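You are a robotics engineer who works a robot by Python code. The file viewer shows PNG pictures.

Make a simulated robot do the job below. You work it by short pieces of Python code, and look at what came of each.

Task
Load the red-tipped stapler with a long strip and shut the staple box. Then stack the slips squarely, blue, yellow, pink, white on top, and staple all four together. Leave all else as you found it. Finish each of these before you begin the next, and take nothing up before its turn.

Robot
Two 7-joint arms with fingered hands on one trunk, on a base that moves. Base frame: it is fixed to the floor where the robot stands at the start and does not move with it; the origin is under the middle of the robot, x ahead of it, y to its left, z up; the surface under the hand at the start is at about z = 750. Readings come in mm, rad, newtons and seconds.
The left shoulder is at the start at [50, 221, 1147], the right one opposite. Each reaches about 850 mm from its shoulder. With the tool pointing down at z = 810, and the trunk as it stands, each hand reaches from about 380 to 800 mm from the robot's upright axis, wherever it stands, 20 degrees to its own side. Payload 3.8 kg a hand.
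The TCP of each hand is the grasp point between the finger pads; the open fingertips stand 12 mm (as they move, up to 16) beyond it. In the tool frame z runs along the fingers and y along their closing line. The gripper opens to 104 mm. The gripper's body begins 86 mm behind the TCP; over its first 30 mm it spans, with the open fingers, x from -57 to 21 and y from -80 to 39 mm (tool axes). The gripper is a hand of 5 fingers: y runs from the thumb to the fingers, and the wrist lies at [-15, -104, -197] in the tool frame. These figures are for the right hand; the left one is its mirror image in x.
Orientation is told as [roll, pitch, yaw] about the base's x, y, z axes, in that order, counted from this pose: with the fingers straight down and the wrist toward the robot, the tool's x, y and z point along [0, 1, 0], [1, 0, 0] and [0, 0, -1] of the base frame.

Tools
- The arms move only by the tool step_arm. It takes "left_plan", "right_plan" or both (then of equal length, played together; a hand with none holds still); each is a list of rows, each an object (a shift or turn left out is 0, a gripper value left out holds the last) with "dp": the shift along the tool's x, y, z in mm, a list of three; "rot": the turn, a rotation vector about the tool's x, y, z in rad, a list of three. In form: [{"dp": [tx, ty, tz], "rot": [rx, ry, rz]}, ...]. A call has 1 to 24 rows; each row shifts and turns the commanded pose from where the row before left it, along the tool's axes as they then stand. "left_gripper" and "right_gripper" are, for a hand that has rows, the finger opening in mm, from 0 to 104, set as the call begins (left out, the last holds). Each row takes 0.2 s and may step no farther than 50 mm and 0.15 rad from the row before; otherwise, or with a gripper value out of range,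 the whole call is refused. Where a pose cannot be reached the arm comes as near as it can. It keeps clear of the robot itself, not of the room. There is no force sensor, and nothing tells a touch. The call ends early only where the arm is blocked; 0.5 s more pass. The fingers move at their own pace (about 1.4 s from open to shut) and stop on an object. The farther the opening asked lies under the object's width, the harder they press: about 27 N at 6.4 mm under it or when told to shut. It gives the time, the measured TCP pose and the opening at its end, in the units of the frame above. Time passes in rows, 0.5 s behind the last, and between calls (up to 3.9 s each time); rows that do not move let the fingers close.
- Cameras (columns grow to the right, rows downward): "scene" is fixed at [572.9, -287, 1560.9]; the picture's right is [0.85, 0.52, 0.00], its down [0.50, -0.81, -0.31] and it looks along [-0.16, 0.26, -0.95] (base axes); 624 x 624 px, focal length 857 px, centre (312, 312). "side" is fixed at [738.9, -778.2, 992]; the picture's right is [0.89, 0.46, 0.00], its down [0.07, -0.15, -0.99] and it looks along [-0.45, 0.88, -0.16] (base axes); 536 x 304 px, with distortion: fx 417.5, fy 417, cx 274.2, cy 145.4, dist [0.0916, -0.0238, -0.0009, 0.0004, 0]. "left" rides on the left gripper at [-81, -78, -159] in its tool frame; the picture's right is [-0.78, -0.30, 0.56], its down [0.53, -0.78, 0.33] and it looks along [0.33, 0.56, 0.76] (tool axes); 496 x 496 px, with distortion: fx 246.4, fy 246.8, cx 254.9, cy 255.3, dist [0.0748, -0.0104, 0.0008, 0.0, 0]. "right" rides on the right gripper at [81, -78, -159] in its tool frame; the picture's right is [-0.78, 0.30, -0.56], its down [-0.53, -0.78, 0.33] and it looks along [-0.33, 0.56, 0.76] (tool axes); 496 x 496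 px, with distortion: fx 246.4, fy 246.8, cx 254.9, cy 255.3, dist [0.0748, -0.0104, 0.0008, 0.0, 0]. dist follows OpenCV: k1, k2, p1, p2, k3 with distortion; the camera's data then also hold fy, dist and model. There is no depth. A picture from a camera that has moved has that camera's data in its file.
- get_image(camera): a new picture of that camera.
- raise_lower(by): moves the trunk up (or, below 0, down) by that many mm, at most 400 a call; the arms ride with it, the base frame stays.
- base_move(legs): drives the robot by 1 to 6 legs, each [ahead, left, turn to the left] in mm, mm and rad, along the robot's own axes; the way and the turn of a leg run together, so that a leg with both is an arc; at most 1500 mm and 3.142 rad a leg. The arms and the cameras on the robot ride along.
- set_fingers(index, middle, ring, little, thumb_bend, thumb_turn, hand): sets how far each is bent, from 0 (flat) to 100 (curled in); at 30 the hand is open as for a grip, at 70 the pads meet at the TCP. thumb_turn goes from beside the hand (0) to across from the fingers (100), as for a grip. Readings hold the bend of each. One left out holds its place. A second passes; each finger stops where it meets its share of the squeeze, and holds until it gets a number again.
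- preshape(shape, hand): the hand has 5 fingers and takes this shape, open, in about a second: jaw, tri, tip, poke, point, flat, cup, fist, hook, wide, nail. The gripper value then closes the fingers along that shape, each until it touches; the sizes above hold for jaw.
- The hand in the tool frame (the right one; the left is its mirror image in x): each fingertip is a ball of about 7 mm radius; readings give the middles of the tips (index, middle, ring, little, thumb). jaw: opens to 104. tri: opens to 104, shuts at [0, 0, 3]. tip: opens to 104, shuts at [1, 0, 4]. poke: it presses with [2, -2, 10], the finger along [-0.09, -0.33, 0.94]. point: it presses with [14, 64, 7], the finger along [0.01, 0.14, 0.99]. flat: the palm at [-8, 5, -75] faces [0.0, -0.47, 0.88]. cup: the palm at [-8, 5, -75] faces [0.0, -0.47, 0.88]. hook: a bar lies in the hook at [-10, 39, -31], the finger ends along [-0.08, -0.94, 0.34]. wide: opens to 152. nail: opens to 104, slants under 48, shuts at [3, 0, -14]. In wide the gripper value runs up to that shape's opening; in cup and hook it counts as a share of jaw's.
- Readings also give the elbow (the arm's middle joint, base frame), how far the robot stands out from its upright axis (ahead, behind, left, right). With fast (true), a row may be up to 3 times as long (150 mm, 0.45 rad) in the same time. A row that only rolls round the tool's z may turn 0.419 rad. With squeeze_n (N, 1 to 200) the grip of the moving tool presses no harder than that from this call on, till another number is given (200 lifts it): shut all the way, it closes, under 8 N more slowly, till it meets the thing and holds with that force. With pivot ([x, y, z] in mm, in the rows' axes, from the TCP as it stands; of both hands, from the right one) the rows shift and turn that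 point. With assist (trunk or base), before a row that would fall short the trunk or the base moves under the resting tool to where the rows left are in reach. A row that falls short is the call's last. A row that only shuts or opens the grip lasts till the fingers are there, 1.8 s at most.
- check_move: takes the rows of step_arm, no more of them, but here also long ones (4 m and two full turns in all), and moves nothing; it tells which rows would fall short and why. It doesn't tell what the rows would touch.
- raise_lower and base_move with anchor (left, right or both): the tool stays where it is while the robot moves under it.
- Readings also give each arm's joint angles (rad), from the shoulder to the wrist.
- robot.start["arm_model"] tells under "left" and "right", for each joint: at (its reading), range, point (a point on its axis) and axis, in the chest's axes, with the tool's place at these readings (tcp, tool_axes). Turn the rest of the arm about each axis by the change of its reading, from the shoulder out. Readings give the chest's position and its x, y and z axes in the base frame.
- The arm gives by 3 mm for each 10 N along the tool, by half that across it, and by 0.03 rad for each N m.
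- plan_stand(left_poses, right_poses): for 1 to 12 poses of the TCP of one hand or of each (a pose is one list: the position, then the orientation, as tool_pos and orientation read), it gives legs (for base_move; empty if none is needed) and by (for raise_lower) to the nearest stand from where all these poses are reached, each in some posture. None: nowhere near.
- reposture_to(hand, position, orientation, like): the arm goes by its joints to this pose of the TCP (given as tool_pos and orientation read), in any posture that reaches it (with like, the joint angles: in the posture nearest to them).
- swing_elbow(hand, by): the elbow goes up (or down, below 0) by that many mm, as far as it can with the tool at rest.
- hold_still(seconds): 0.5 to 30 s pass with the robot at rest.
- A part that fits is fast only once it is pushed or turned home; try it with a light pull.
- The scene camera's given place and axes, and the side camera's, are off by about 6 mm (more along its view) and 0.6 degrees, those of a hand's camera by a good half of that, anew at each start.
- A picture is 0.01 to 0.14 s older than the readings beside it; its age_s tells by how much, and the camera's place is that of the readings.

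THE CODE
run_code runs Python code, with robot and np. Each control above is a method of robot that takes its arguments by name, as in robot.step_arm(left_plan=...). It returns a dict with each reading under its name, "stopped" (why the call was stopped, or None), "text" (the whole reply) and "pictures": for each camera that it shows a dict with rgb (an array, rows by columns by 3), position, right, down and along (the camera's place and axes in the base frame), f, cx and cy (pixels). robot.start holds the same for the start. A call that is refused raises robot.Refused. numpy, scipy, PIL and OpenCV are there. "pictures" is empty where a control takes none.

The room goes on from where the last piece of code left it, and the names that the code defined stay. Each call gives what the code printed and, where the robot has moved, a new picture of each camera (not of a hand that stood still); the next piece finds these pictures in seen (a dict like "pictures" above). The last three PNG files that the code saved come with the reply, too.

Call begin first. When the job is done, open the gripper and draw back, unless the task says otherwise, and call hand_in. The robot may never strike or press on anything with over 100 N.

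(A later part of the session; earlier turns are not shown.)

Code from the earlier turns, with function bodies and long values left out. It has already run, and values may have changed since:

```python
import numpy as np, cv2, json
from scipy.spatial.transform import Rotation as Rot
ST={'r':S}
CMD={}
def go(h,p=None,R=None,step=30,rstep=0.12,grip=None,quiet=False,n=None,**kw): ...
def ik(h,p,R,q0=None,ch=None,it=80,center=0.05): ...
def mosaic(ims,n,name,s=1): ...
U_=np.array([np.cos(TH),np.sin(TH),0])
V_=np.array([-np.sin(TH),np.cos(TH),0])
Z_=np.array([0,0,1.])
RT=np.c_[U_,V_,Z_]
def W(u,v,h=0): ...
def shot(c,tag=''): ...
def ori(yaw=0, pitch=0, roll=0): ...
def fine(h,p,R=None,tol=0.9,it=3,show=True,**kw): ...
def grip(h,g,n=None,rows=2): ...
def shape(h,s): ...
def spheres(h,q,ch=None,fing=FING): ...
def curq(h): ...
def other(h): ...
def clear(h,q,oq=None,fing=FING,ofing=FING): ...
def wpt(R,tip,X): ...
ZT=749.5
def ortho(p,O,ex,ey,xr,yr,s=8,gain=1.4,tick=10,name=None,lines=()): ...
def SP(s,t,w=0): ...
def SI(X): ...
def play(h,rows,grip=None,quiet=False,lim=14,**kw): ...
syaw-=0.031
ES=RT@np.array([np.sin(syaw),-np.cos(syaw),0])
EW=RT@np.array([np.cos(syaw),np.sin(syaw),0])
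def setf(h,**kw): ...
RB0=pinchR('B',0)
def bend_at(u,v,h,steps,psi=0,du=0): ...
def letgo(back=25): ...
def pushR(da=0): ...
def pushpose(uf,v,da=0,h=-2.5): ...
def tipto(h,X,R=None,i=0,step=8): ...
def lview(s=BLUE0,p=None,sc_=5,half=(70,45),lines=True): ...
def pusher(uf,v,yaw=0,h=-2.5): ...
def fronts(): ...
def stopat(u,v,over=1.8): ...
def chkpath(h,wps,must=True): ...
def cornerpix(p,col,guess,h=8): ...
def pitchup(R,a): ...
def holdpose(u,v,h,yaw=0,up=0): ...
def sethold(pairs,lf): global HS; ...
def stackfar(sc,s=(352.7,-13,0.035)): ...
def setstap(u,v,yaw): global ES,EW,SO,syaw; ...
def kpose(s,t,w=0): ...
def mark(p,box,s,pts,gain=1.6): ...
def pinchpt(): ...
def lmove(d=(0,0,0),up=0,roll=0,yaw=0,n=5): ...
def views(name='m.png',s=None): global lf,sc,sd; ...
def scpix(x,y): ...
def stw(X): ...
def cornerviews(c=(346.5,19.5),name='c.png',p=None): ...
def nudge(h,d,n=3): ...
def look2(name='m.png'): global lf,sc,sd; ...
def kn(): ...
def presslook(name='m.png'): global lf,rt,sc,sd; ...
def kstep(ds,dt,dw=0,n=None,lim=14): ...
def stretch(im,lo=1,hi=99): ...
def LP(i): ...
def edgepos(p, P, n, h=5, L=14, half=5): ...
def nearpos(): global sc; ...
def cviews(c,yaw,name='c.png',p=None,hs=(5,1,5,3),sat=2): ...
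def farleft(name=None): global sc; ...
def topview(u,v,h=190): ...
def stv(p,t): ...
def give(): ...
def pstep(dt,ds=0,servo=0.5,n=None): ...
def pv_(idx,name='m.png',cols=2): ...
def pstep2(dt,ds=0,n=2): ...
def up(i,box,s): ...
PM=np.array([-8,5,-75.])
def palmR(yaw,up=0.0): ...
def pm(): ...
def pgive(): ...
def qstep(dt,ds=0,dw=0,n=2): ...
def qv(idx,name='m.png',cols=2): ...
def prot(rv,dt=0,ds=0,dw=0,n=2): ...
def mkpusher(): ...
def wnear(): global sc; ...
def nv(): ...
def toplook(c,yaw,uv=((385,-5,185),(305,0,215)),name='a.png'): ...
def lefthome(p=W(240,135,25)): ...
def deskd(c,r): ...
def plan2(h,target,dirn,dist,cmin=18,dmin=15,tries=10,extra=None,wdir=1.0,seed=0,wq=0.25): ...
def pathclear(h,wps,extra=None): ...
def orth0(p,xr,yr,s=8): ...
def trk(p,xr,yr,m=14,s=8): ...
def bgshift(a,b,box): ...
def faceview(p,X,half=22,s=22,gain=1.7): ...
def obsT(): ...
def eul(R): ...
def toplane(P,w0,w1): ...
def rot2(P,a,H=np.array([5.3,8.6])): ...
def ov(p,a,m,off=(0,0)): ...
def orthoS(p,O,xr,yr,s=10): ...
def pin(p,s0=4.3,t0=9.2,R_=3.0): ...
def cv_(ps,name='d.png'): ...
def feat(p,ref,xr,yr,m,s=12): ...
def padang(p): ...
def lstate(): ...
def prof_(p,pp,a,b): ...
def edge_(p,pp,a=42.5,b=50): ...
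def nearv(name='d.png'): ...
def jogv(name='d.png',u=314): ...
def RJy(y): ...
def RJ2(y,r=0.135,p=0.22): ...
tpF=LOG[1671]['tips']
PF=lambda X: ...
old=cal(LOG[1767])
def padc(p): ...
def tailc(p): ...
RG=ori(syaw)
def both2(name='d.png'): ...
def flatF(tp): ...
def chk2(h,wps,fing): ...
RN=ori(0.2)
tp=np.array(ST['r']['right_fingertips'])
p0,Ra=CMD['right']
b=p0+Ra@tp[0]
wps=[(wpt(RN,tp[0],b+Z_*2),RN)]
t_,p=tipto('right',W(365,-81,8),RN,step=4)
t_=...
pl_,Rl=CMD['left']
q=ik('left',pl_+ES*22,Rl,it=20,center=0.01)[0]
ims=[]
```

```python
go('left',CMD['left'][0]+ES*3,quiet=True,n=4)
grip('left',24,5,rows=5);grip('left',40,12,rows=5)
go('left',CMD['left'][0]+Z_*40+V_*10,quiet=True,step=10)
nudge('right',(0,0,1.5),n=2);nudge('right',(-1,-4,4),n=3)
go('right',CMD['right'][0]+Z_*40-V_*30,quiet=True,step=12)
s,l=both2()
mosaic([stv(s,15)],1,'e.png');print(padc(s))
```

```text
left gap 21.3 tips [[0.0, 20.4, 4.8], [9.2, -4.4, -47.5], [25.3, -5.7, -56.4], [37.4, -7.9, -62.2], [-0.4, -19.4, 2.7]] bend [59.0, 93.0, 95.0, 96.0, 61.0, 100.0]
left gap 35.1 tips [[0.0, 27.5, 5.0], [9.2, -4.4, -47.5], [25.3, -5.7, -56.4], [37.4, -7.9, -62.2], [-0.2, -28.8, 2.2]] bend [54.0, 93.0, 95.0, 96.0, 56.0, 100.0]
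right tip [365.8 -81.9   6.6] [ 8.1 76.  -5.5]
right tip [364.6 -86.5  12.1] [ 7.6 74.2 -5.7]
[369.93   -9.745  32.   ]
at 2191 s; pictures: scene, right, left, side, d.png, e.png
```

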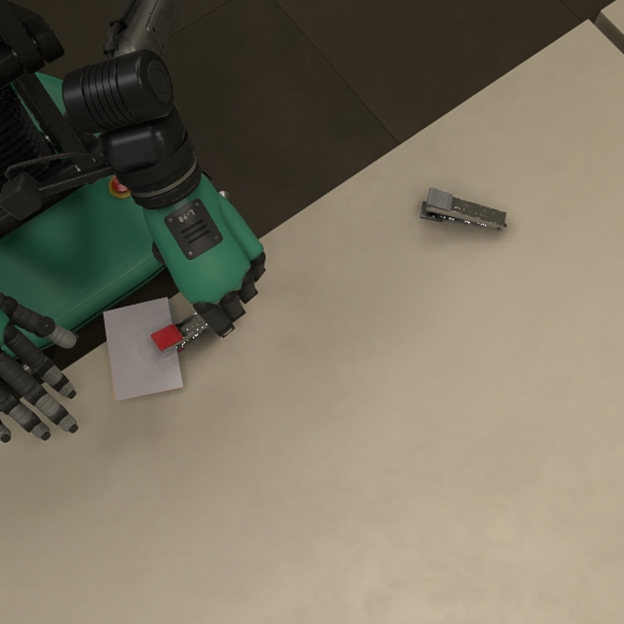

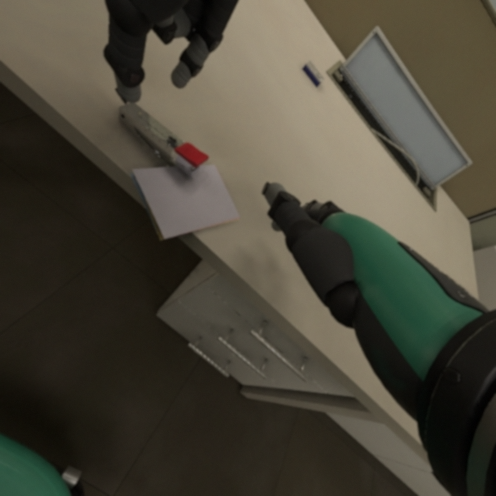

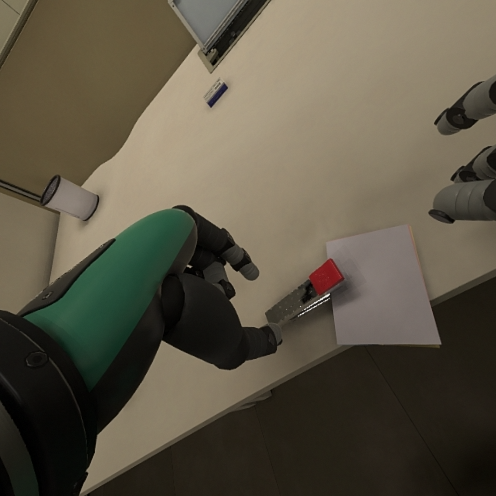

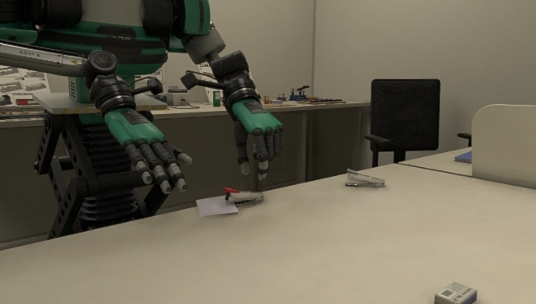

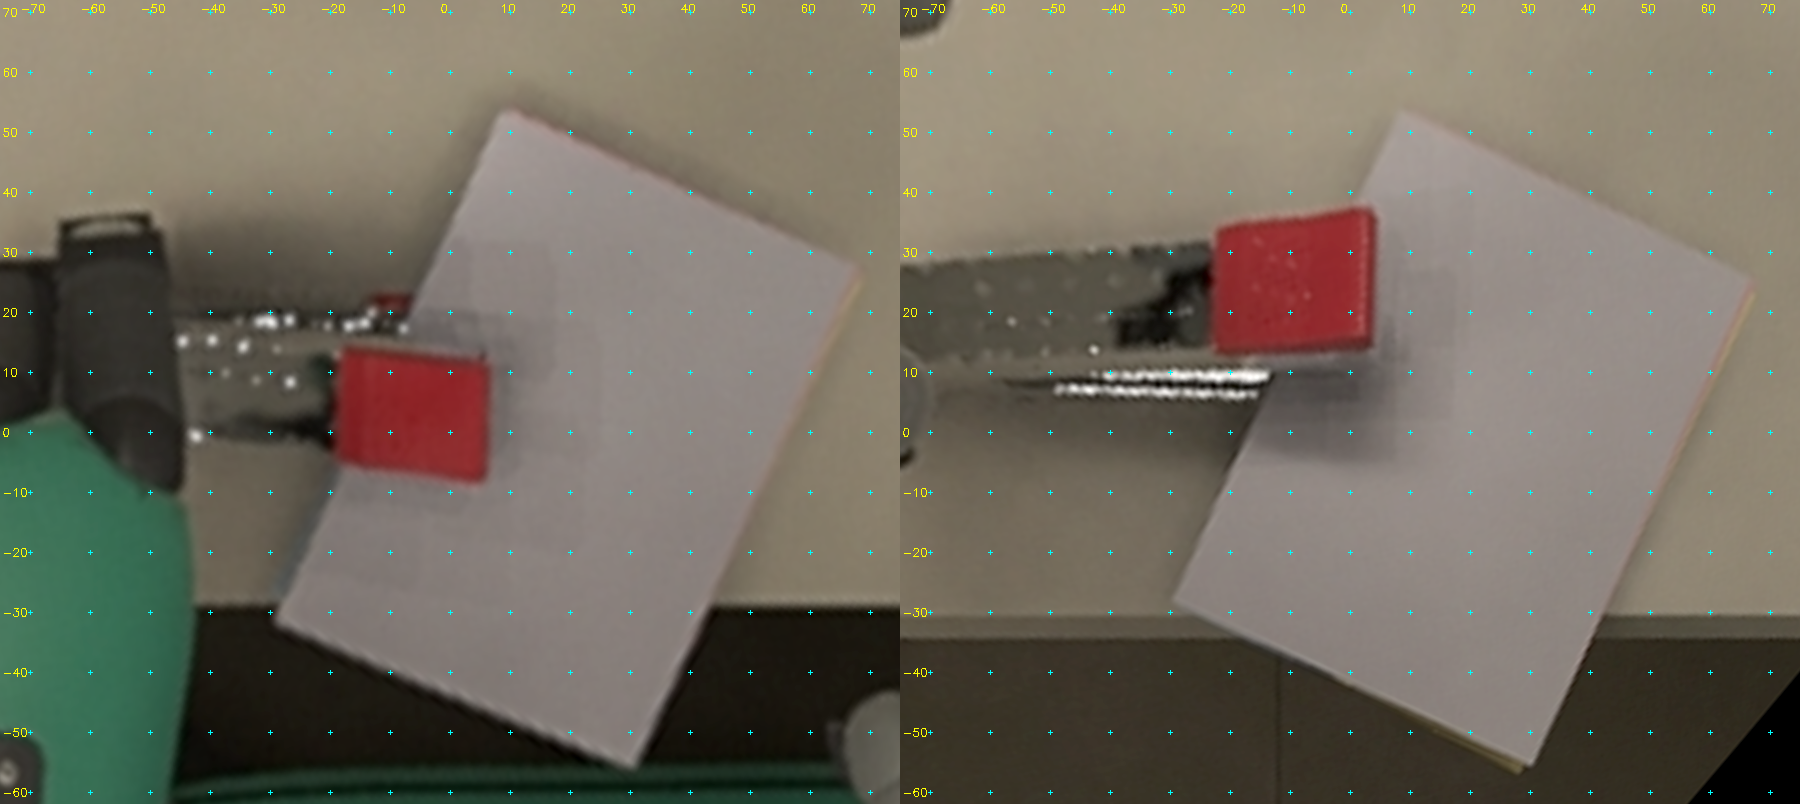

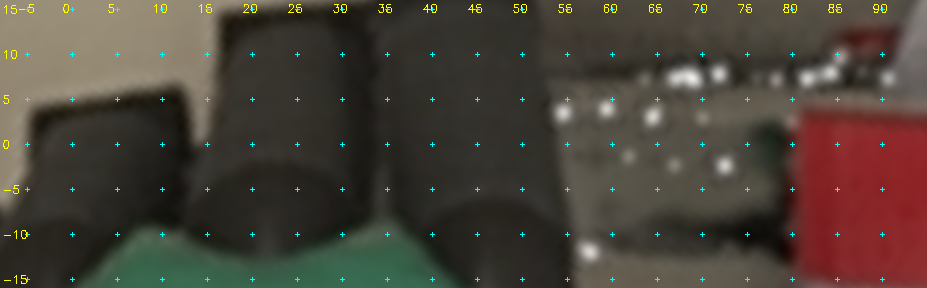

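```python
wps=[(W(300,-230,120),ori(0.8)),(W(290,-300,140),ori(np.pi/2-0.12))];chk2('right',wps,flatF(tp));chkpath('right',wps)
for p_,R_ in wps: go('right',p_,R_,quiet=True,step=25)
wps=[(W(330,90,120),Rot.from_matrix([RB0,RG]).mean().as_matrix()),(W(300,100,100),RB0)];pathclear('left',wps);chkpath('left',wps)
go('left',CMD['left'][0]+Z_*30,quiet=True,step=20)
for p_,R_ in wps: go('left',p_,R_,quiet=True,step=25)
grip('left',20,30,rows=4)
s=shot('scene');c=padc(s);print(c)
setstap(371.0,55.5,-0.02);mosaic([stv(s,15),stv(old,15)],1,'e.png')
tv=toplook((353.5,-40),-0.41,uv=((385,-25,150),(300,-20,150)),name='d.png')
```

```text
leg ikerr 0.0 margin 0.33 other 61 desk 55 [ 1.26  1.28 -1.33  2.12  1.32 -0.83  0.06]
 leg ikerr 0.0 margin 0.44 other 111 desk 121 [ 1.11  1.28 -1.06  1.83  1.95 -1.19 -1.05]
5 every row is in reach
 leg ikerr 0.0 margin 0.39 other 183 desk 50 obs 15 [ 1.06  0.69 -1.29  2.13  0.3  -1.6  -0.28]
 leg ikerr 0.0 margin 0.19 other 248 desk 76 obs 72 [ 0.9   0.97 -1.49  2.33 -0.11 -1.34 -1.6 ]
12 every row is in reach
left gap 17.6 tips [[0.1, 16.7, 4.4], [8.2, -3.9, -46.8], [25.7, -7.5, -55.4], [36.2, -8.1, -62.5], [0.0, -18.1, 2.5]] bend [61.0, 93.0, 95.0, 96.0, 63.0, 100.0]
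[369.89   -9.603  32.   ]
7 every row is in reach
at 2215 s; pictures: scene, right, left, side, e.png, d.png
```

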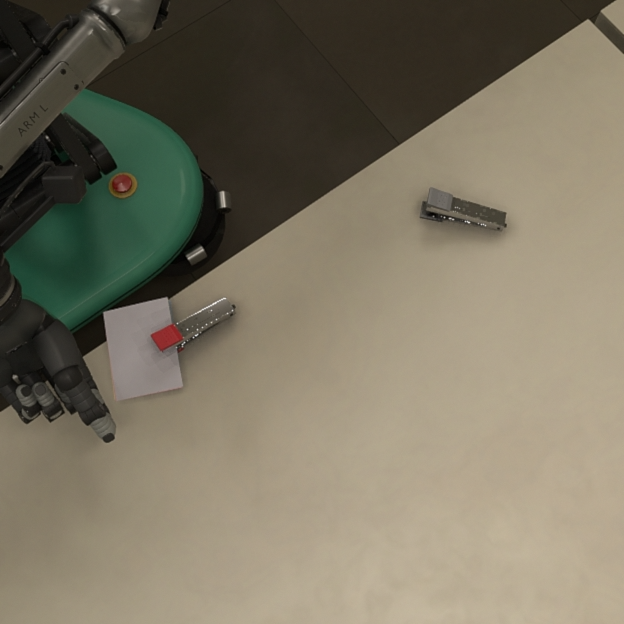

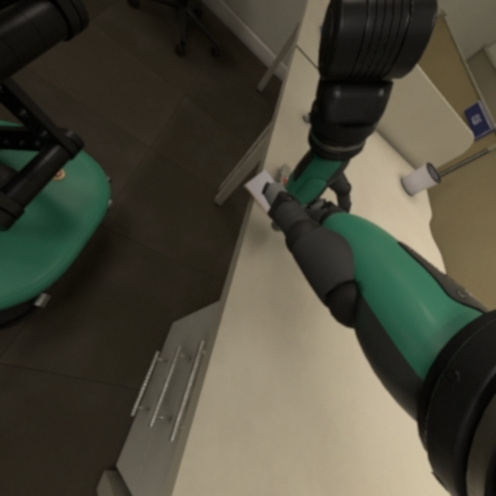

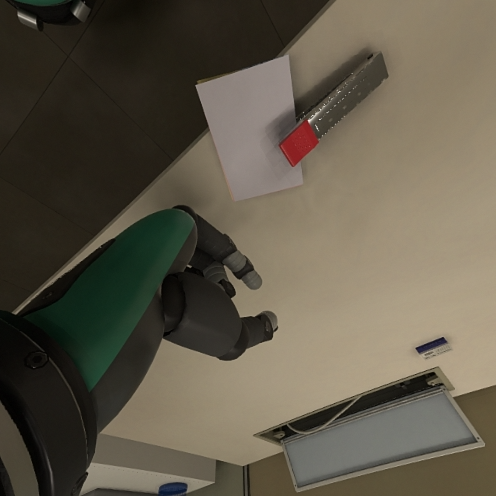

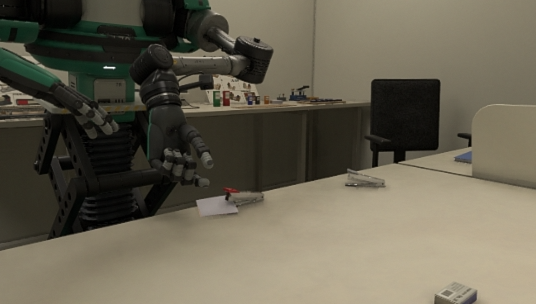

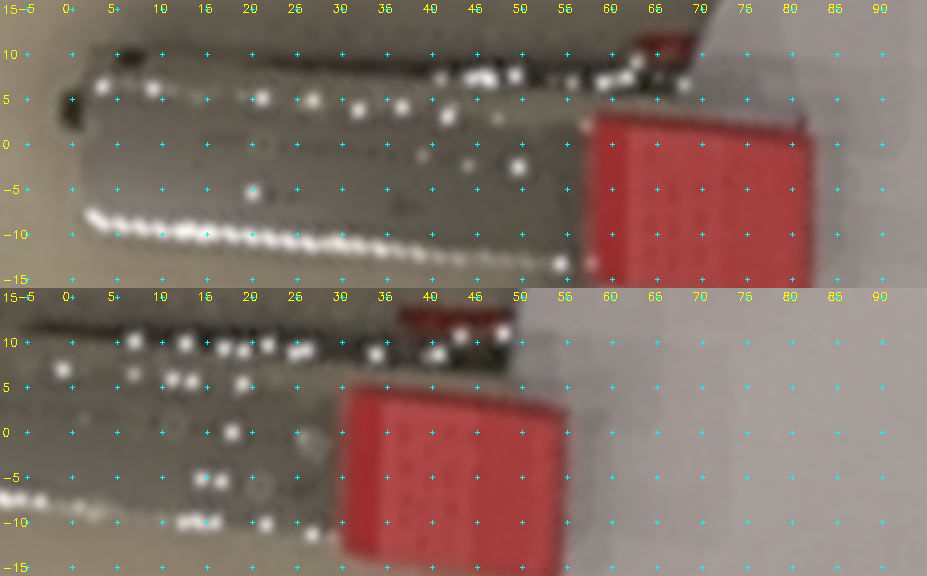

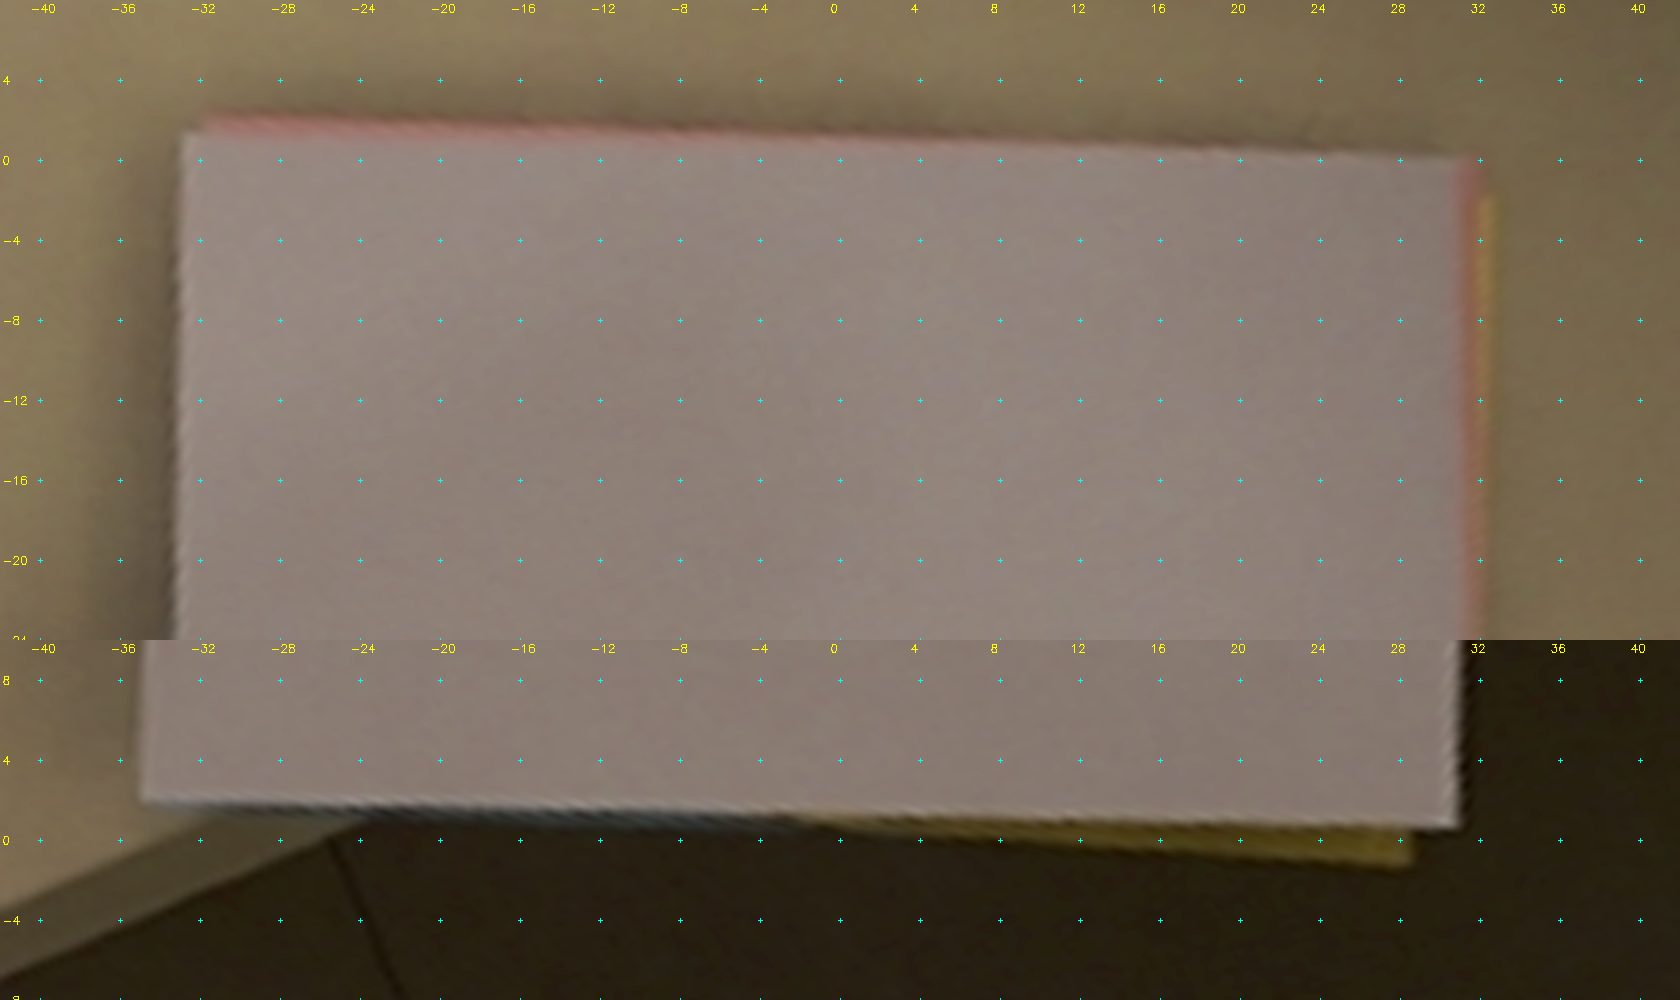

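```python
setstap(368.9,54.0,-0.02)
lefthome(W(240,135,25))
def RPf(up=0.0,roll=-0.04): return Rot.from_rotvec(ES*roll).as_matrix()@palmR(np.pi/2+syaw,up)
RP=RPf();print('tips t,w',SI(wpt(RP,PM,SP(84,16,-2))+tpF@RP.T))
FF=flatF(tpF)
qR=ik('right',wpt(RP,PM,SP(84,16,-2)),RP)[0];print(qR.round(2))
def plan3(h,target,dirn,dist,oqs,ofing,cmin=25,dmin=15,tries=10,wq=0.15,seed=0):
    E=[obsT()]
    for oq in oqs:
        c,r,_,_=spheres(other(h),oq,fing=ofing);E.append(np.c_[c,r])
    return plan2(h,target,dirn,dist,cmin=cmin,dmin=dmin,tries=tries,extra=np.vstack(E),wq=wq,seed=seed)
def obsT():
    E=[list(W(u,v,h))+[r] for u,v,h,r in((403,275,20,20),(418,288,17,17),(432,301,14,15),(446,314,12,13),(460,326,10,13))]
    E+=[list(SP(s,17))+[19] for s in(10,40,70)]
    E+=[list(W(u,v,2))+[12] for u,v in((330,0),(318,-25),(308,-48),(345,-10),(340,-50))]
    return np.array(E)
qR2=ik('right',wpt(RP,PM,SP(84,50,-2)),RP)[0]
for d,dist in(((-1,0.45,0.0),120),((-1,0.3,0.0),150)):
    pv=plan3('left',SP(55,13,0),RT@np.array(d),dist,[qR,qR2],FF)
```

```text
8 every row is in reach
tips t,w [[ -19.6   13.8  -22.2]
 [ -31.4   14.1    0.2]
 [ -21.2   13.8   23.3]
 [   3.4   13.1   45.1]
 [  93.8   14.6 -112.5]]
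[ 0.72  0.13 -0.59  0.89  1.6  -1.14 -1.57]
cost 5.81 tcp [294. -51. -70.] cam [214.  94.  28.] z [ 0.87 -0.44 -0.23] dist 182 ang 0.16 ab [0.7  0.68] clear 25 desk 14 q [ 1.32  0.48 -2.16  1.79  0.05 -0.74 -1.27]
cost 0.04 tcp [359. -23. 135.] cam [224.  42.  13.] z [0.93 0.16 0.34] dist 150 ang 0.00 ab [ 0.65 -0.28] clear 25 desk 89 q [ 1.09  0.65 -1.85  1.84 -1.23 -1.11  0.33]
at 2221 s; pictures: scene, left, side
```

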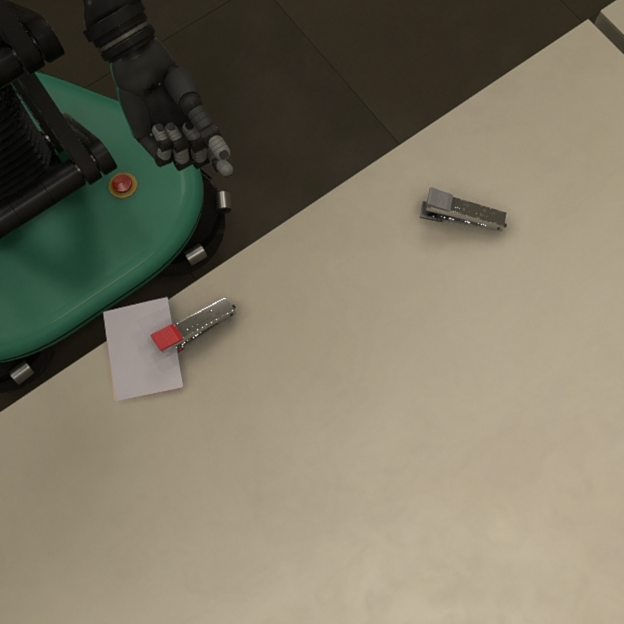

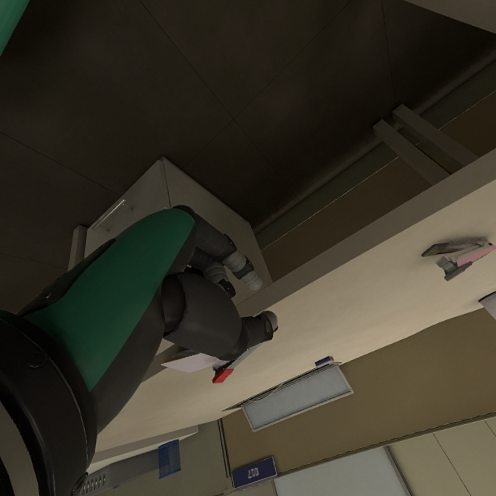

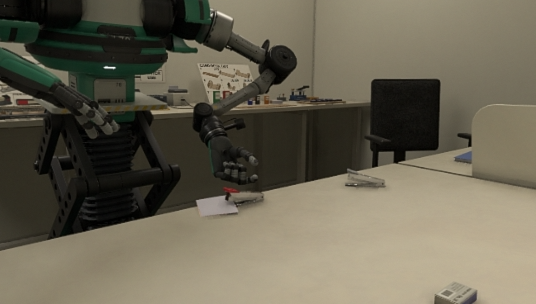

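```python
shape('right','flat');tpF2=setf('right',thumb_bend=48,thumb_turn=0);print(tpF2)
Rm2=Rot.from_matrix([RB0,pv[1]]).mean().as_matrix()
wps=[(W(280,70,120),Rm2),(pv[0]-U_*25+Z_*10,pv[1]),(pv[0],pv[1])];pathclear('left',wps);chkpath('left',wps)
for p_,R_ in wps: go('left',p_,R_,quiet=True,step=20)
Q0=shot('left');VP=pv
ortho(Q0,SP(0,0,-8.3),ES,Z_,(-10,120),(-8,45),s=13,gain=1.8,tick=10,name='d.png')
wr=[(wpt(RP,PM,SP(330,130,-20)),RP),(wpt(RP,PM,SP(230,56,-2)),RP),(wpt(RP,PM,SP(84,54,-2)),RP)]
chk2('right',wr,flatF(tpF2));chkpath('right',wr,must=False)
```

```text
[[ 12.3  97.1 -24.8]
 [-11.3 106.  -20.3]
 [-31.3  95.2 -20.3]
 [-54.7  74.8 -35.7]
 [ 87.1  20.5 -59.4]]
 leg ikerr 0.0 margin 0.16 other 272 desk 76 obs 99 [ 0.54  1.1  -1.3   2.34 -0.72 -0.83 -0.82]
 leg ikerr 0.0 margin 0.21 other 173 desk 100 obs 85 [ 0.38  0.63 -1.1   1.94 -1.57 -0.66  0.16]
 leg ikerr 0.0 margin 0.62 other 173 desk 90 obs 74 [ 0.44  0.6  -1.11  1.84 -1.59 -0.65  0.24]
7 every row is in reach
 leg ikerr 0.0 margin 0.48 other 76 desk 116 [ 0.91  0.96 -1.02  1.32  2.38 -1.21 -1.63]
 leg ikerr 0.0 margin 0.57 other 31 desk 42 [ 0.73  0.53 -0.7   1.11  1.94 -1.23 -1.57]
 leg ikerr 0.0 margin 0.62 other 20 desk 40 [ 0.74  0.22 -0.68  1.06  1.66 -1.11 -1.43]
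8 every row is in reach
at 2227 s; pictures: scene, right, left, side, d.png
```

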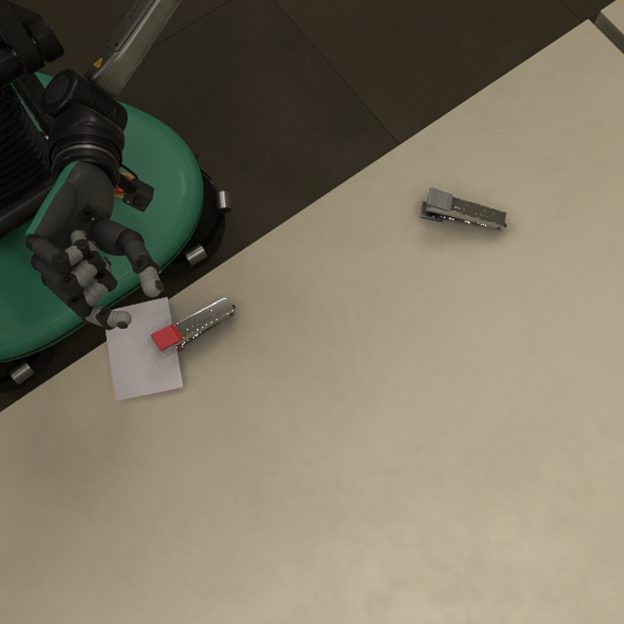

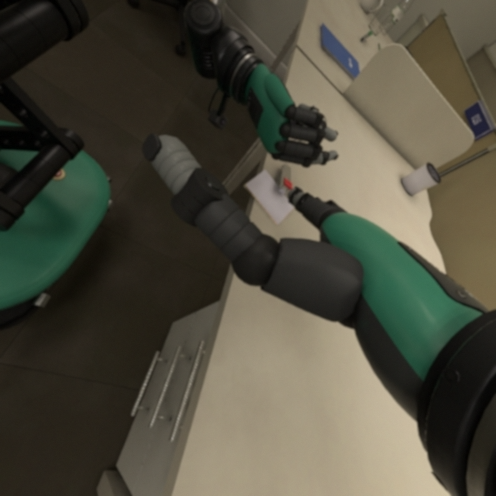

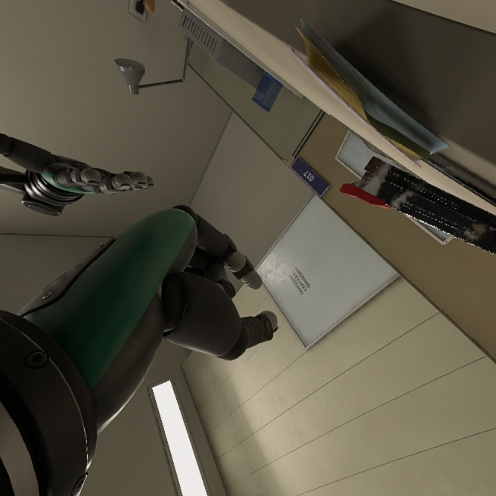

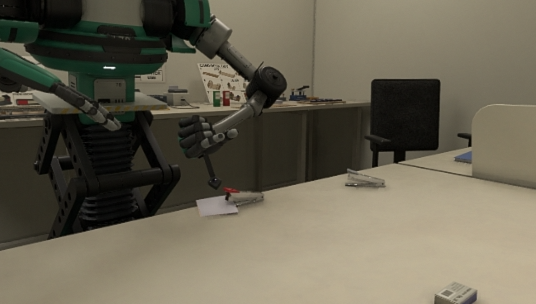

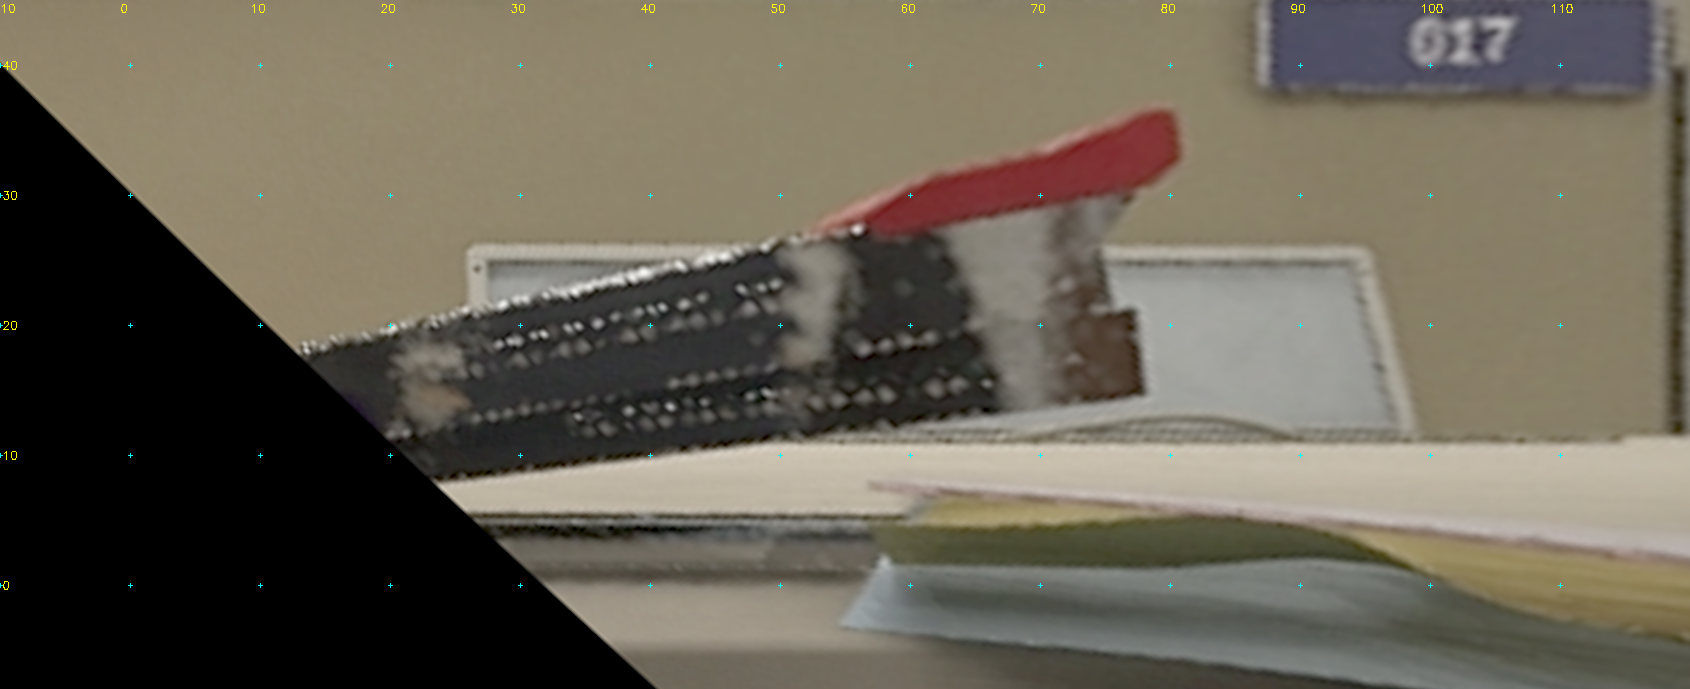

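```python
for k in range(2): tpF2=setf('right',index=0,middle=0,ring=0,little=0,thumb_bend=48,thumb_turn=0)
print(tpF2,PF(tpF2))
chk2('right',wr,flatF(tpF2));chkpath('right',wr)
for p_,R_ in wr: go('right',p_,R_,quiet=True,step=20)
fine('right',wpt(RP,PM,SP(84,48,-2)),RP,step=8)
PL=[shot('left')];print(pm(),SI(shot('right')['B']).tolist())
def qv2(idx,name='d.png',xr=(10,175),cols=1,s=11): mosaic([ortho(PL[i],SP(0,0,-8.3),ES,Z_,xr,(-6,50 if i==0 else 36),s=s,gain=1.8,tick=10) for i in idx],cols,name)
qv2([0])
```

```text
[[ 11.8  97.1 -24.4]
 [-11.3 106.  -20.3]
 [-32.7 100.1 -26.4]
 [-54.7  74.8 -35.7]
 [100.8  -5.5 -75.5]] [[105.1  19.8   1.2]
 [114.9  -3.3   0.7]
 [106.8 -24.7  -1.9]
 [ 80.1 -46.7   1.8]
 [ -9.5 108.8   4.5]]
 leg ikerr 0.0 margin 0.48 other 77 desk 119 [ 0.91  0.96 -1.03  1.32  2.38 -1.21 -1.63]
 leg ikerr 0.0 margin 0.57 other 31 desk 45 [ 0.73  0.53 -0.7   1.11  1.94 -1.23 -1.57]
 leg ikerr 0.0 margin 0.62 other 19 desk 43 [ 0.74  0.22 -0.68  1.06  1.66 -1.11 -1.43]
8 every row is in reach
right at [355.646   0.423 -21.002] err [ 0.538 -0.769 -0.867] 0.008 k 3 gap 131.7 q [ 1.06  0.41 -1.39  1.05  2.39 -0.8  -1.62]
[84.4 47.3 -1.7] [[-20.7, 48.4, -21.1], [-30.4, 45.9, 2.2], [-22.2, 47.7, 23.6], [4.6, 43.3, 45.3], [94.5, 46.5, -112.4]]
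at 2238 s; pictures: scene, right, side, d.png
```

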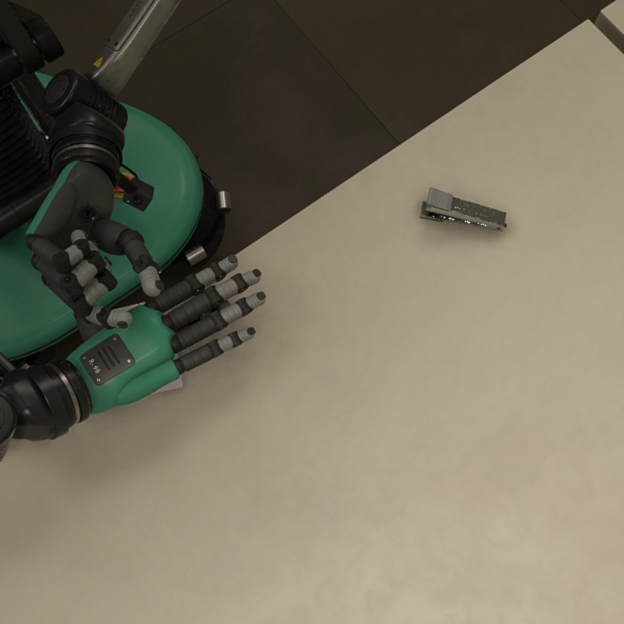

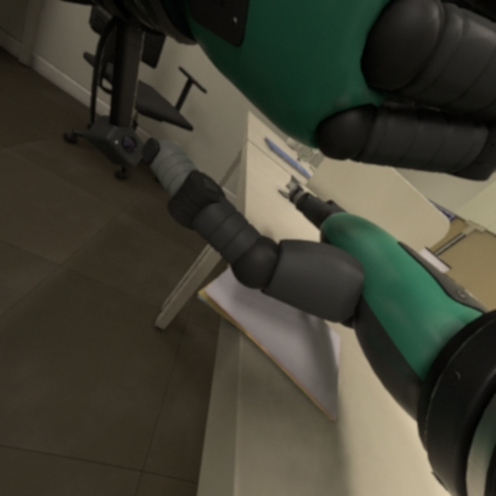

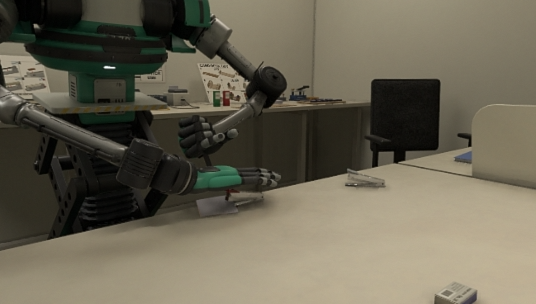

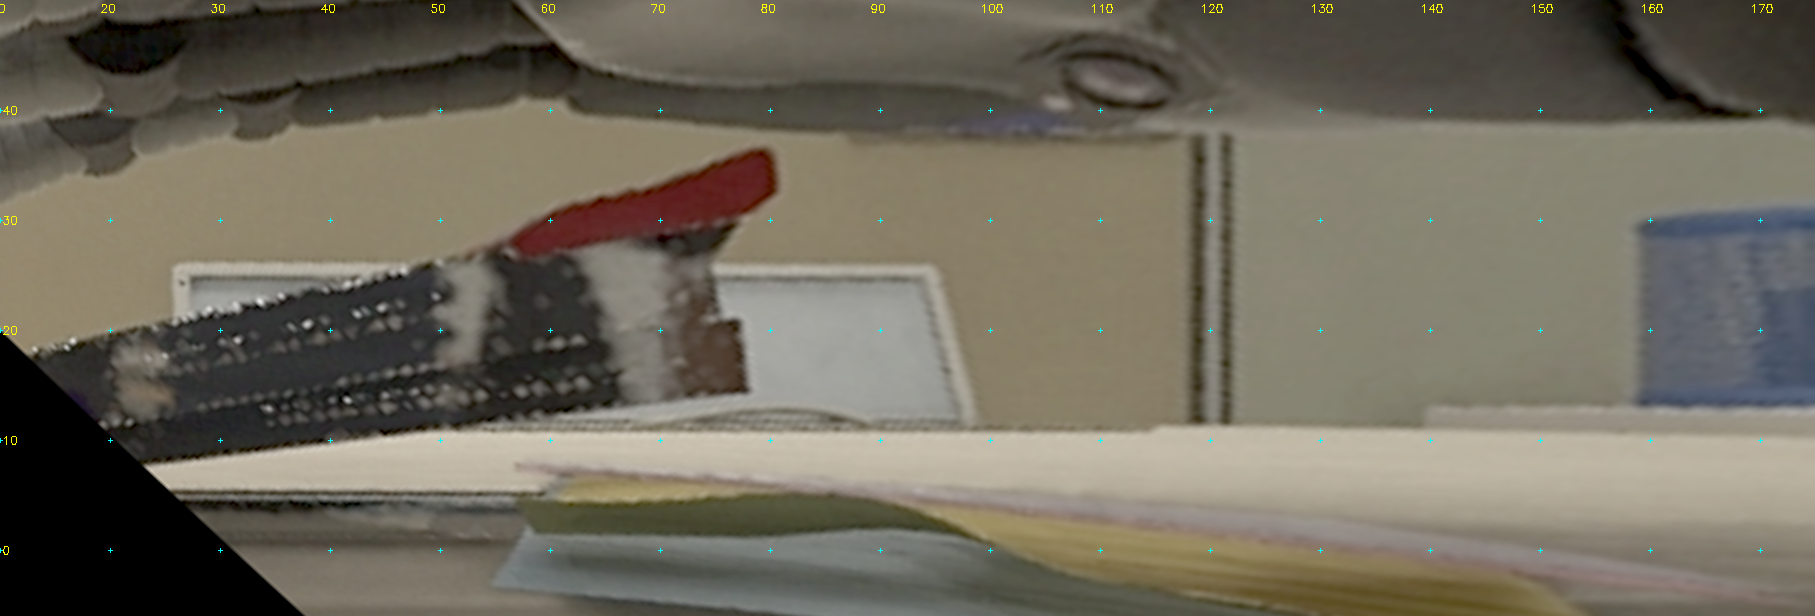

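```python
print(SI(CMD['right'][0]+CMD['right'][1]@PM))
qstep(-8,n=3);qstep(-4);qstep(-4,0.8);qstep(-4,1.1);qstep(-4,1.1)
qv2([2,3,4,5],cols=2,xr=(10,110),s=9.5)
```

```text
[84. 48. -2.]
1 palm [84.2 41.5 -1.9] give [-0.2  1.5  0.2] rot [ 0.002 -0.005 -0.004] stop None
2 palm [84.  37.4 -2.1] give [ 0.4  1.6 -0.8] rot [ 0.    -0.003 -0.004] stop None
3 palm [85.7 33.6 -1.6] give [0.7 1.7 0.3] rot [ 0.003 -0.005 -0.003] stop None
4 palm [86.3 29.6 -2.8] give [ 0.3  1.9 -0.9] rot [ 0.003 -0.005 -0.005] stop None
5 palm [86.1 26.6 -1.8] give [-0.5  2.5 -0.1] rot [ 0.004 -0.005 -0.003] stop None
at 2242 s; pictures: scene, right, side, d.png
```

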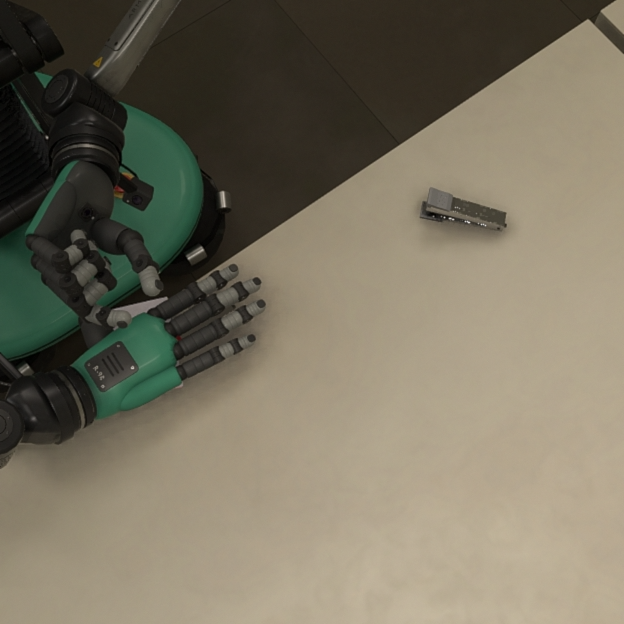

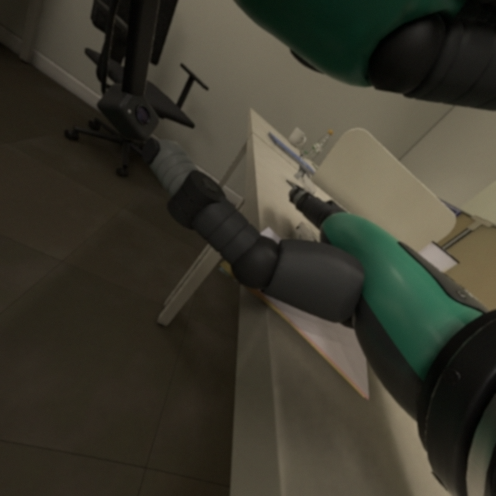

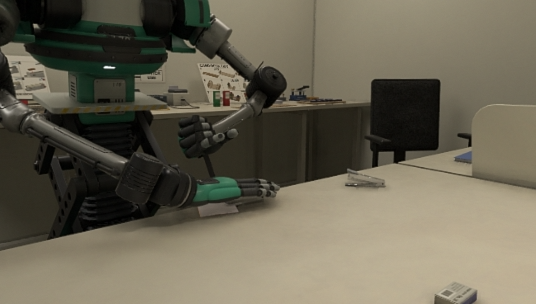

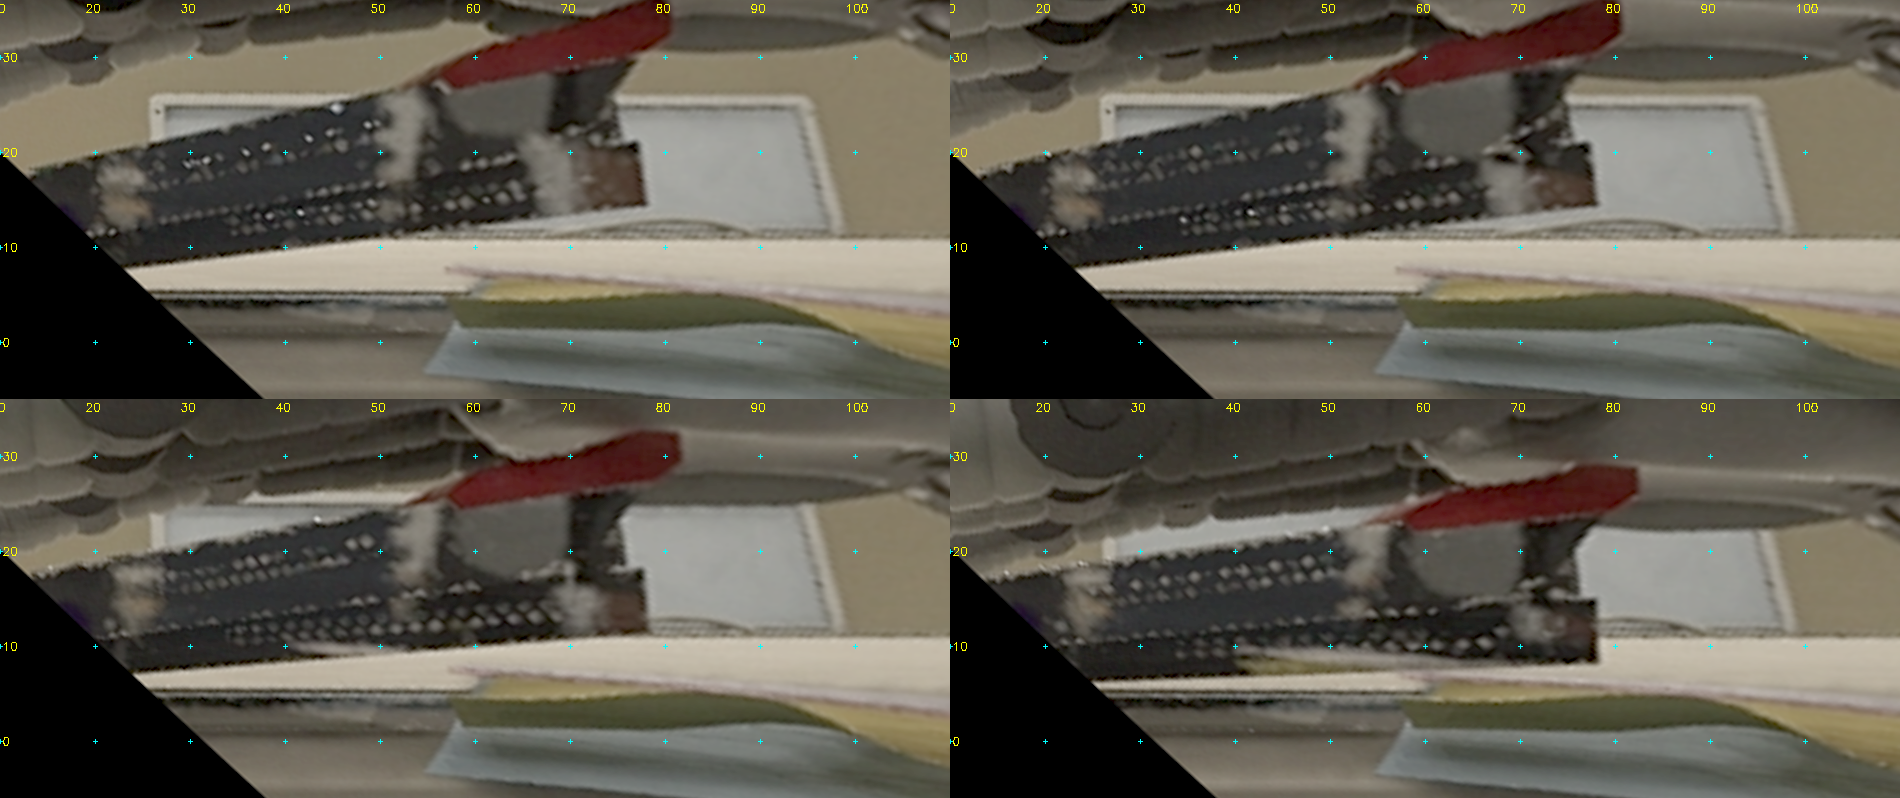

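```python
qstep(-4,0.9);qstep(-4,0.4);qstep(-4,0.3);qstep(-4,0.2);qstep(-3,0.1)
qv2([6,7,8,9,10],cols=2,xr=(10,110),s=9.5)
ortho(PL[-1],SP(0,0,-8.3),ES,Z_,(10,260),(-15,50),s=7,gain=1.8,tick=10,name='e.png');None
```

```text
6 palm [86.7 22.5 -1.8] give [-0.1  2.7  0. ] rot [ 0.006 -0.006 -0.003] stop None
7 palm [87.5 19.8 -3. ] give [-0.5  3.7 -1.1] rot [ 0.007 -0.006 -0.006] stop None
8 palm [87.2 19.5 -1.6] give [-1.2  7.3  0.1] rot [ 0.011 -0.004 -0.006] stop None
9 palm [87.1 18.4 -1.8] give [-1.8 10.  -0. ] rot [ 0.015 -0.004 -0.002] stop None
10 palm [87.5 18.6 -0.2] give [-0.5 13.   1.3] rot [ 0.017 -0.004 -0.004] stop None
at 2246 s; pictures: scene, right, side, d.png, e.png
```

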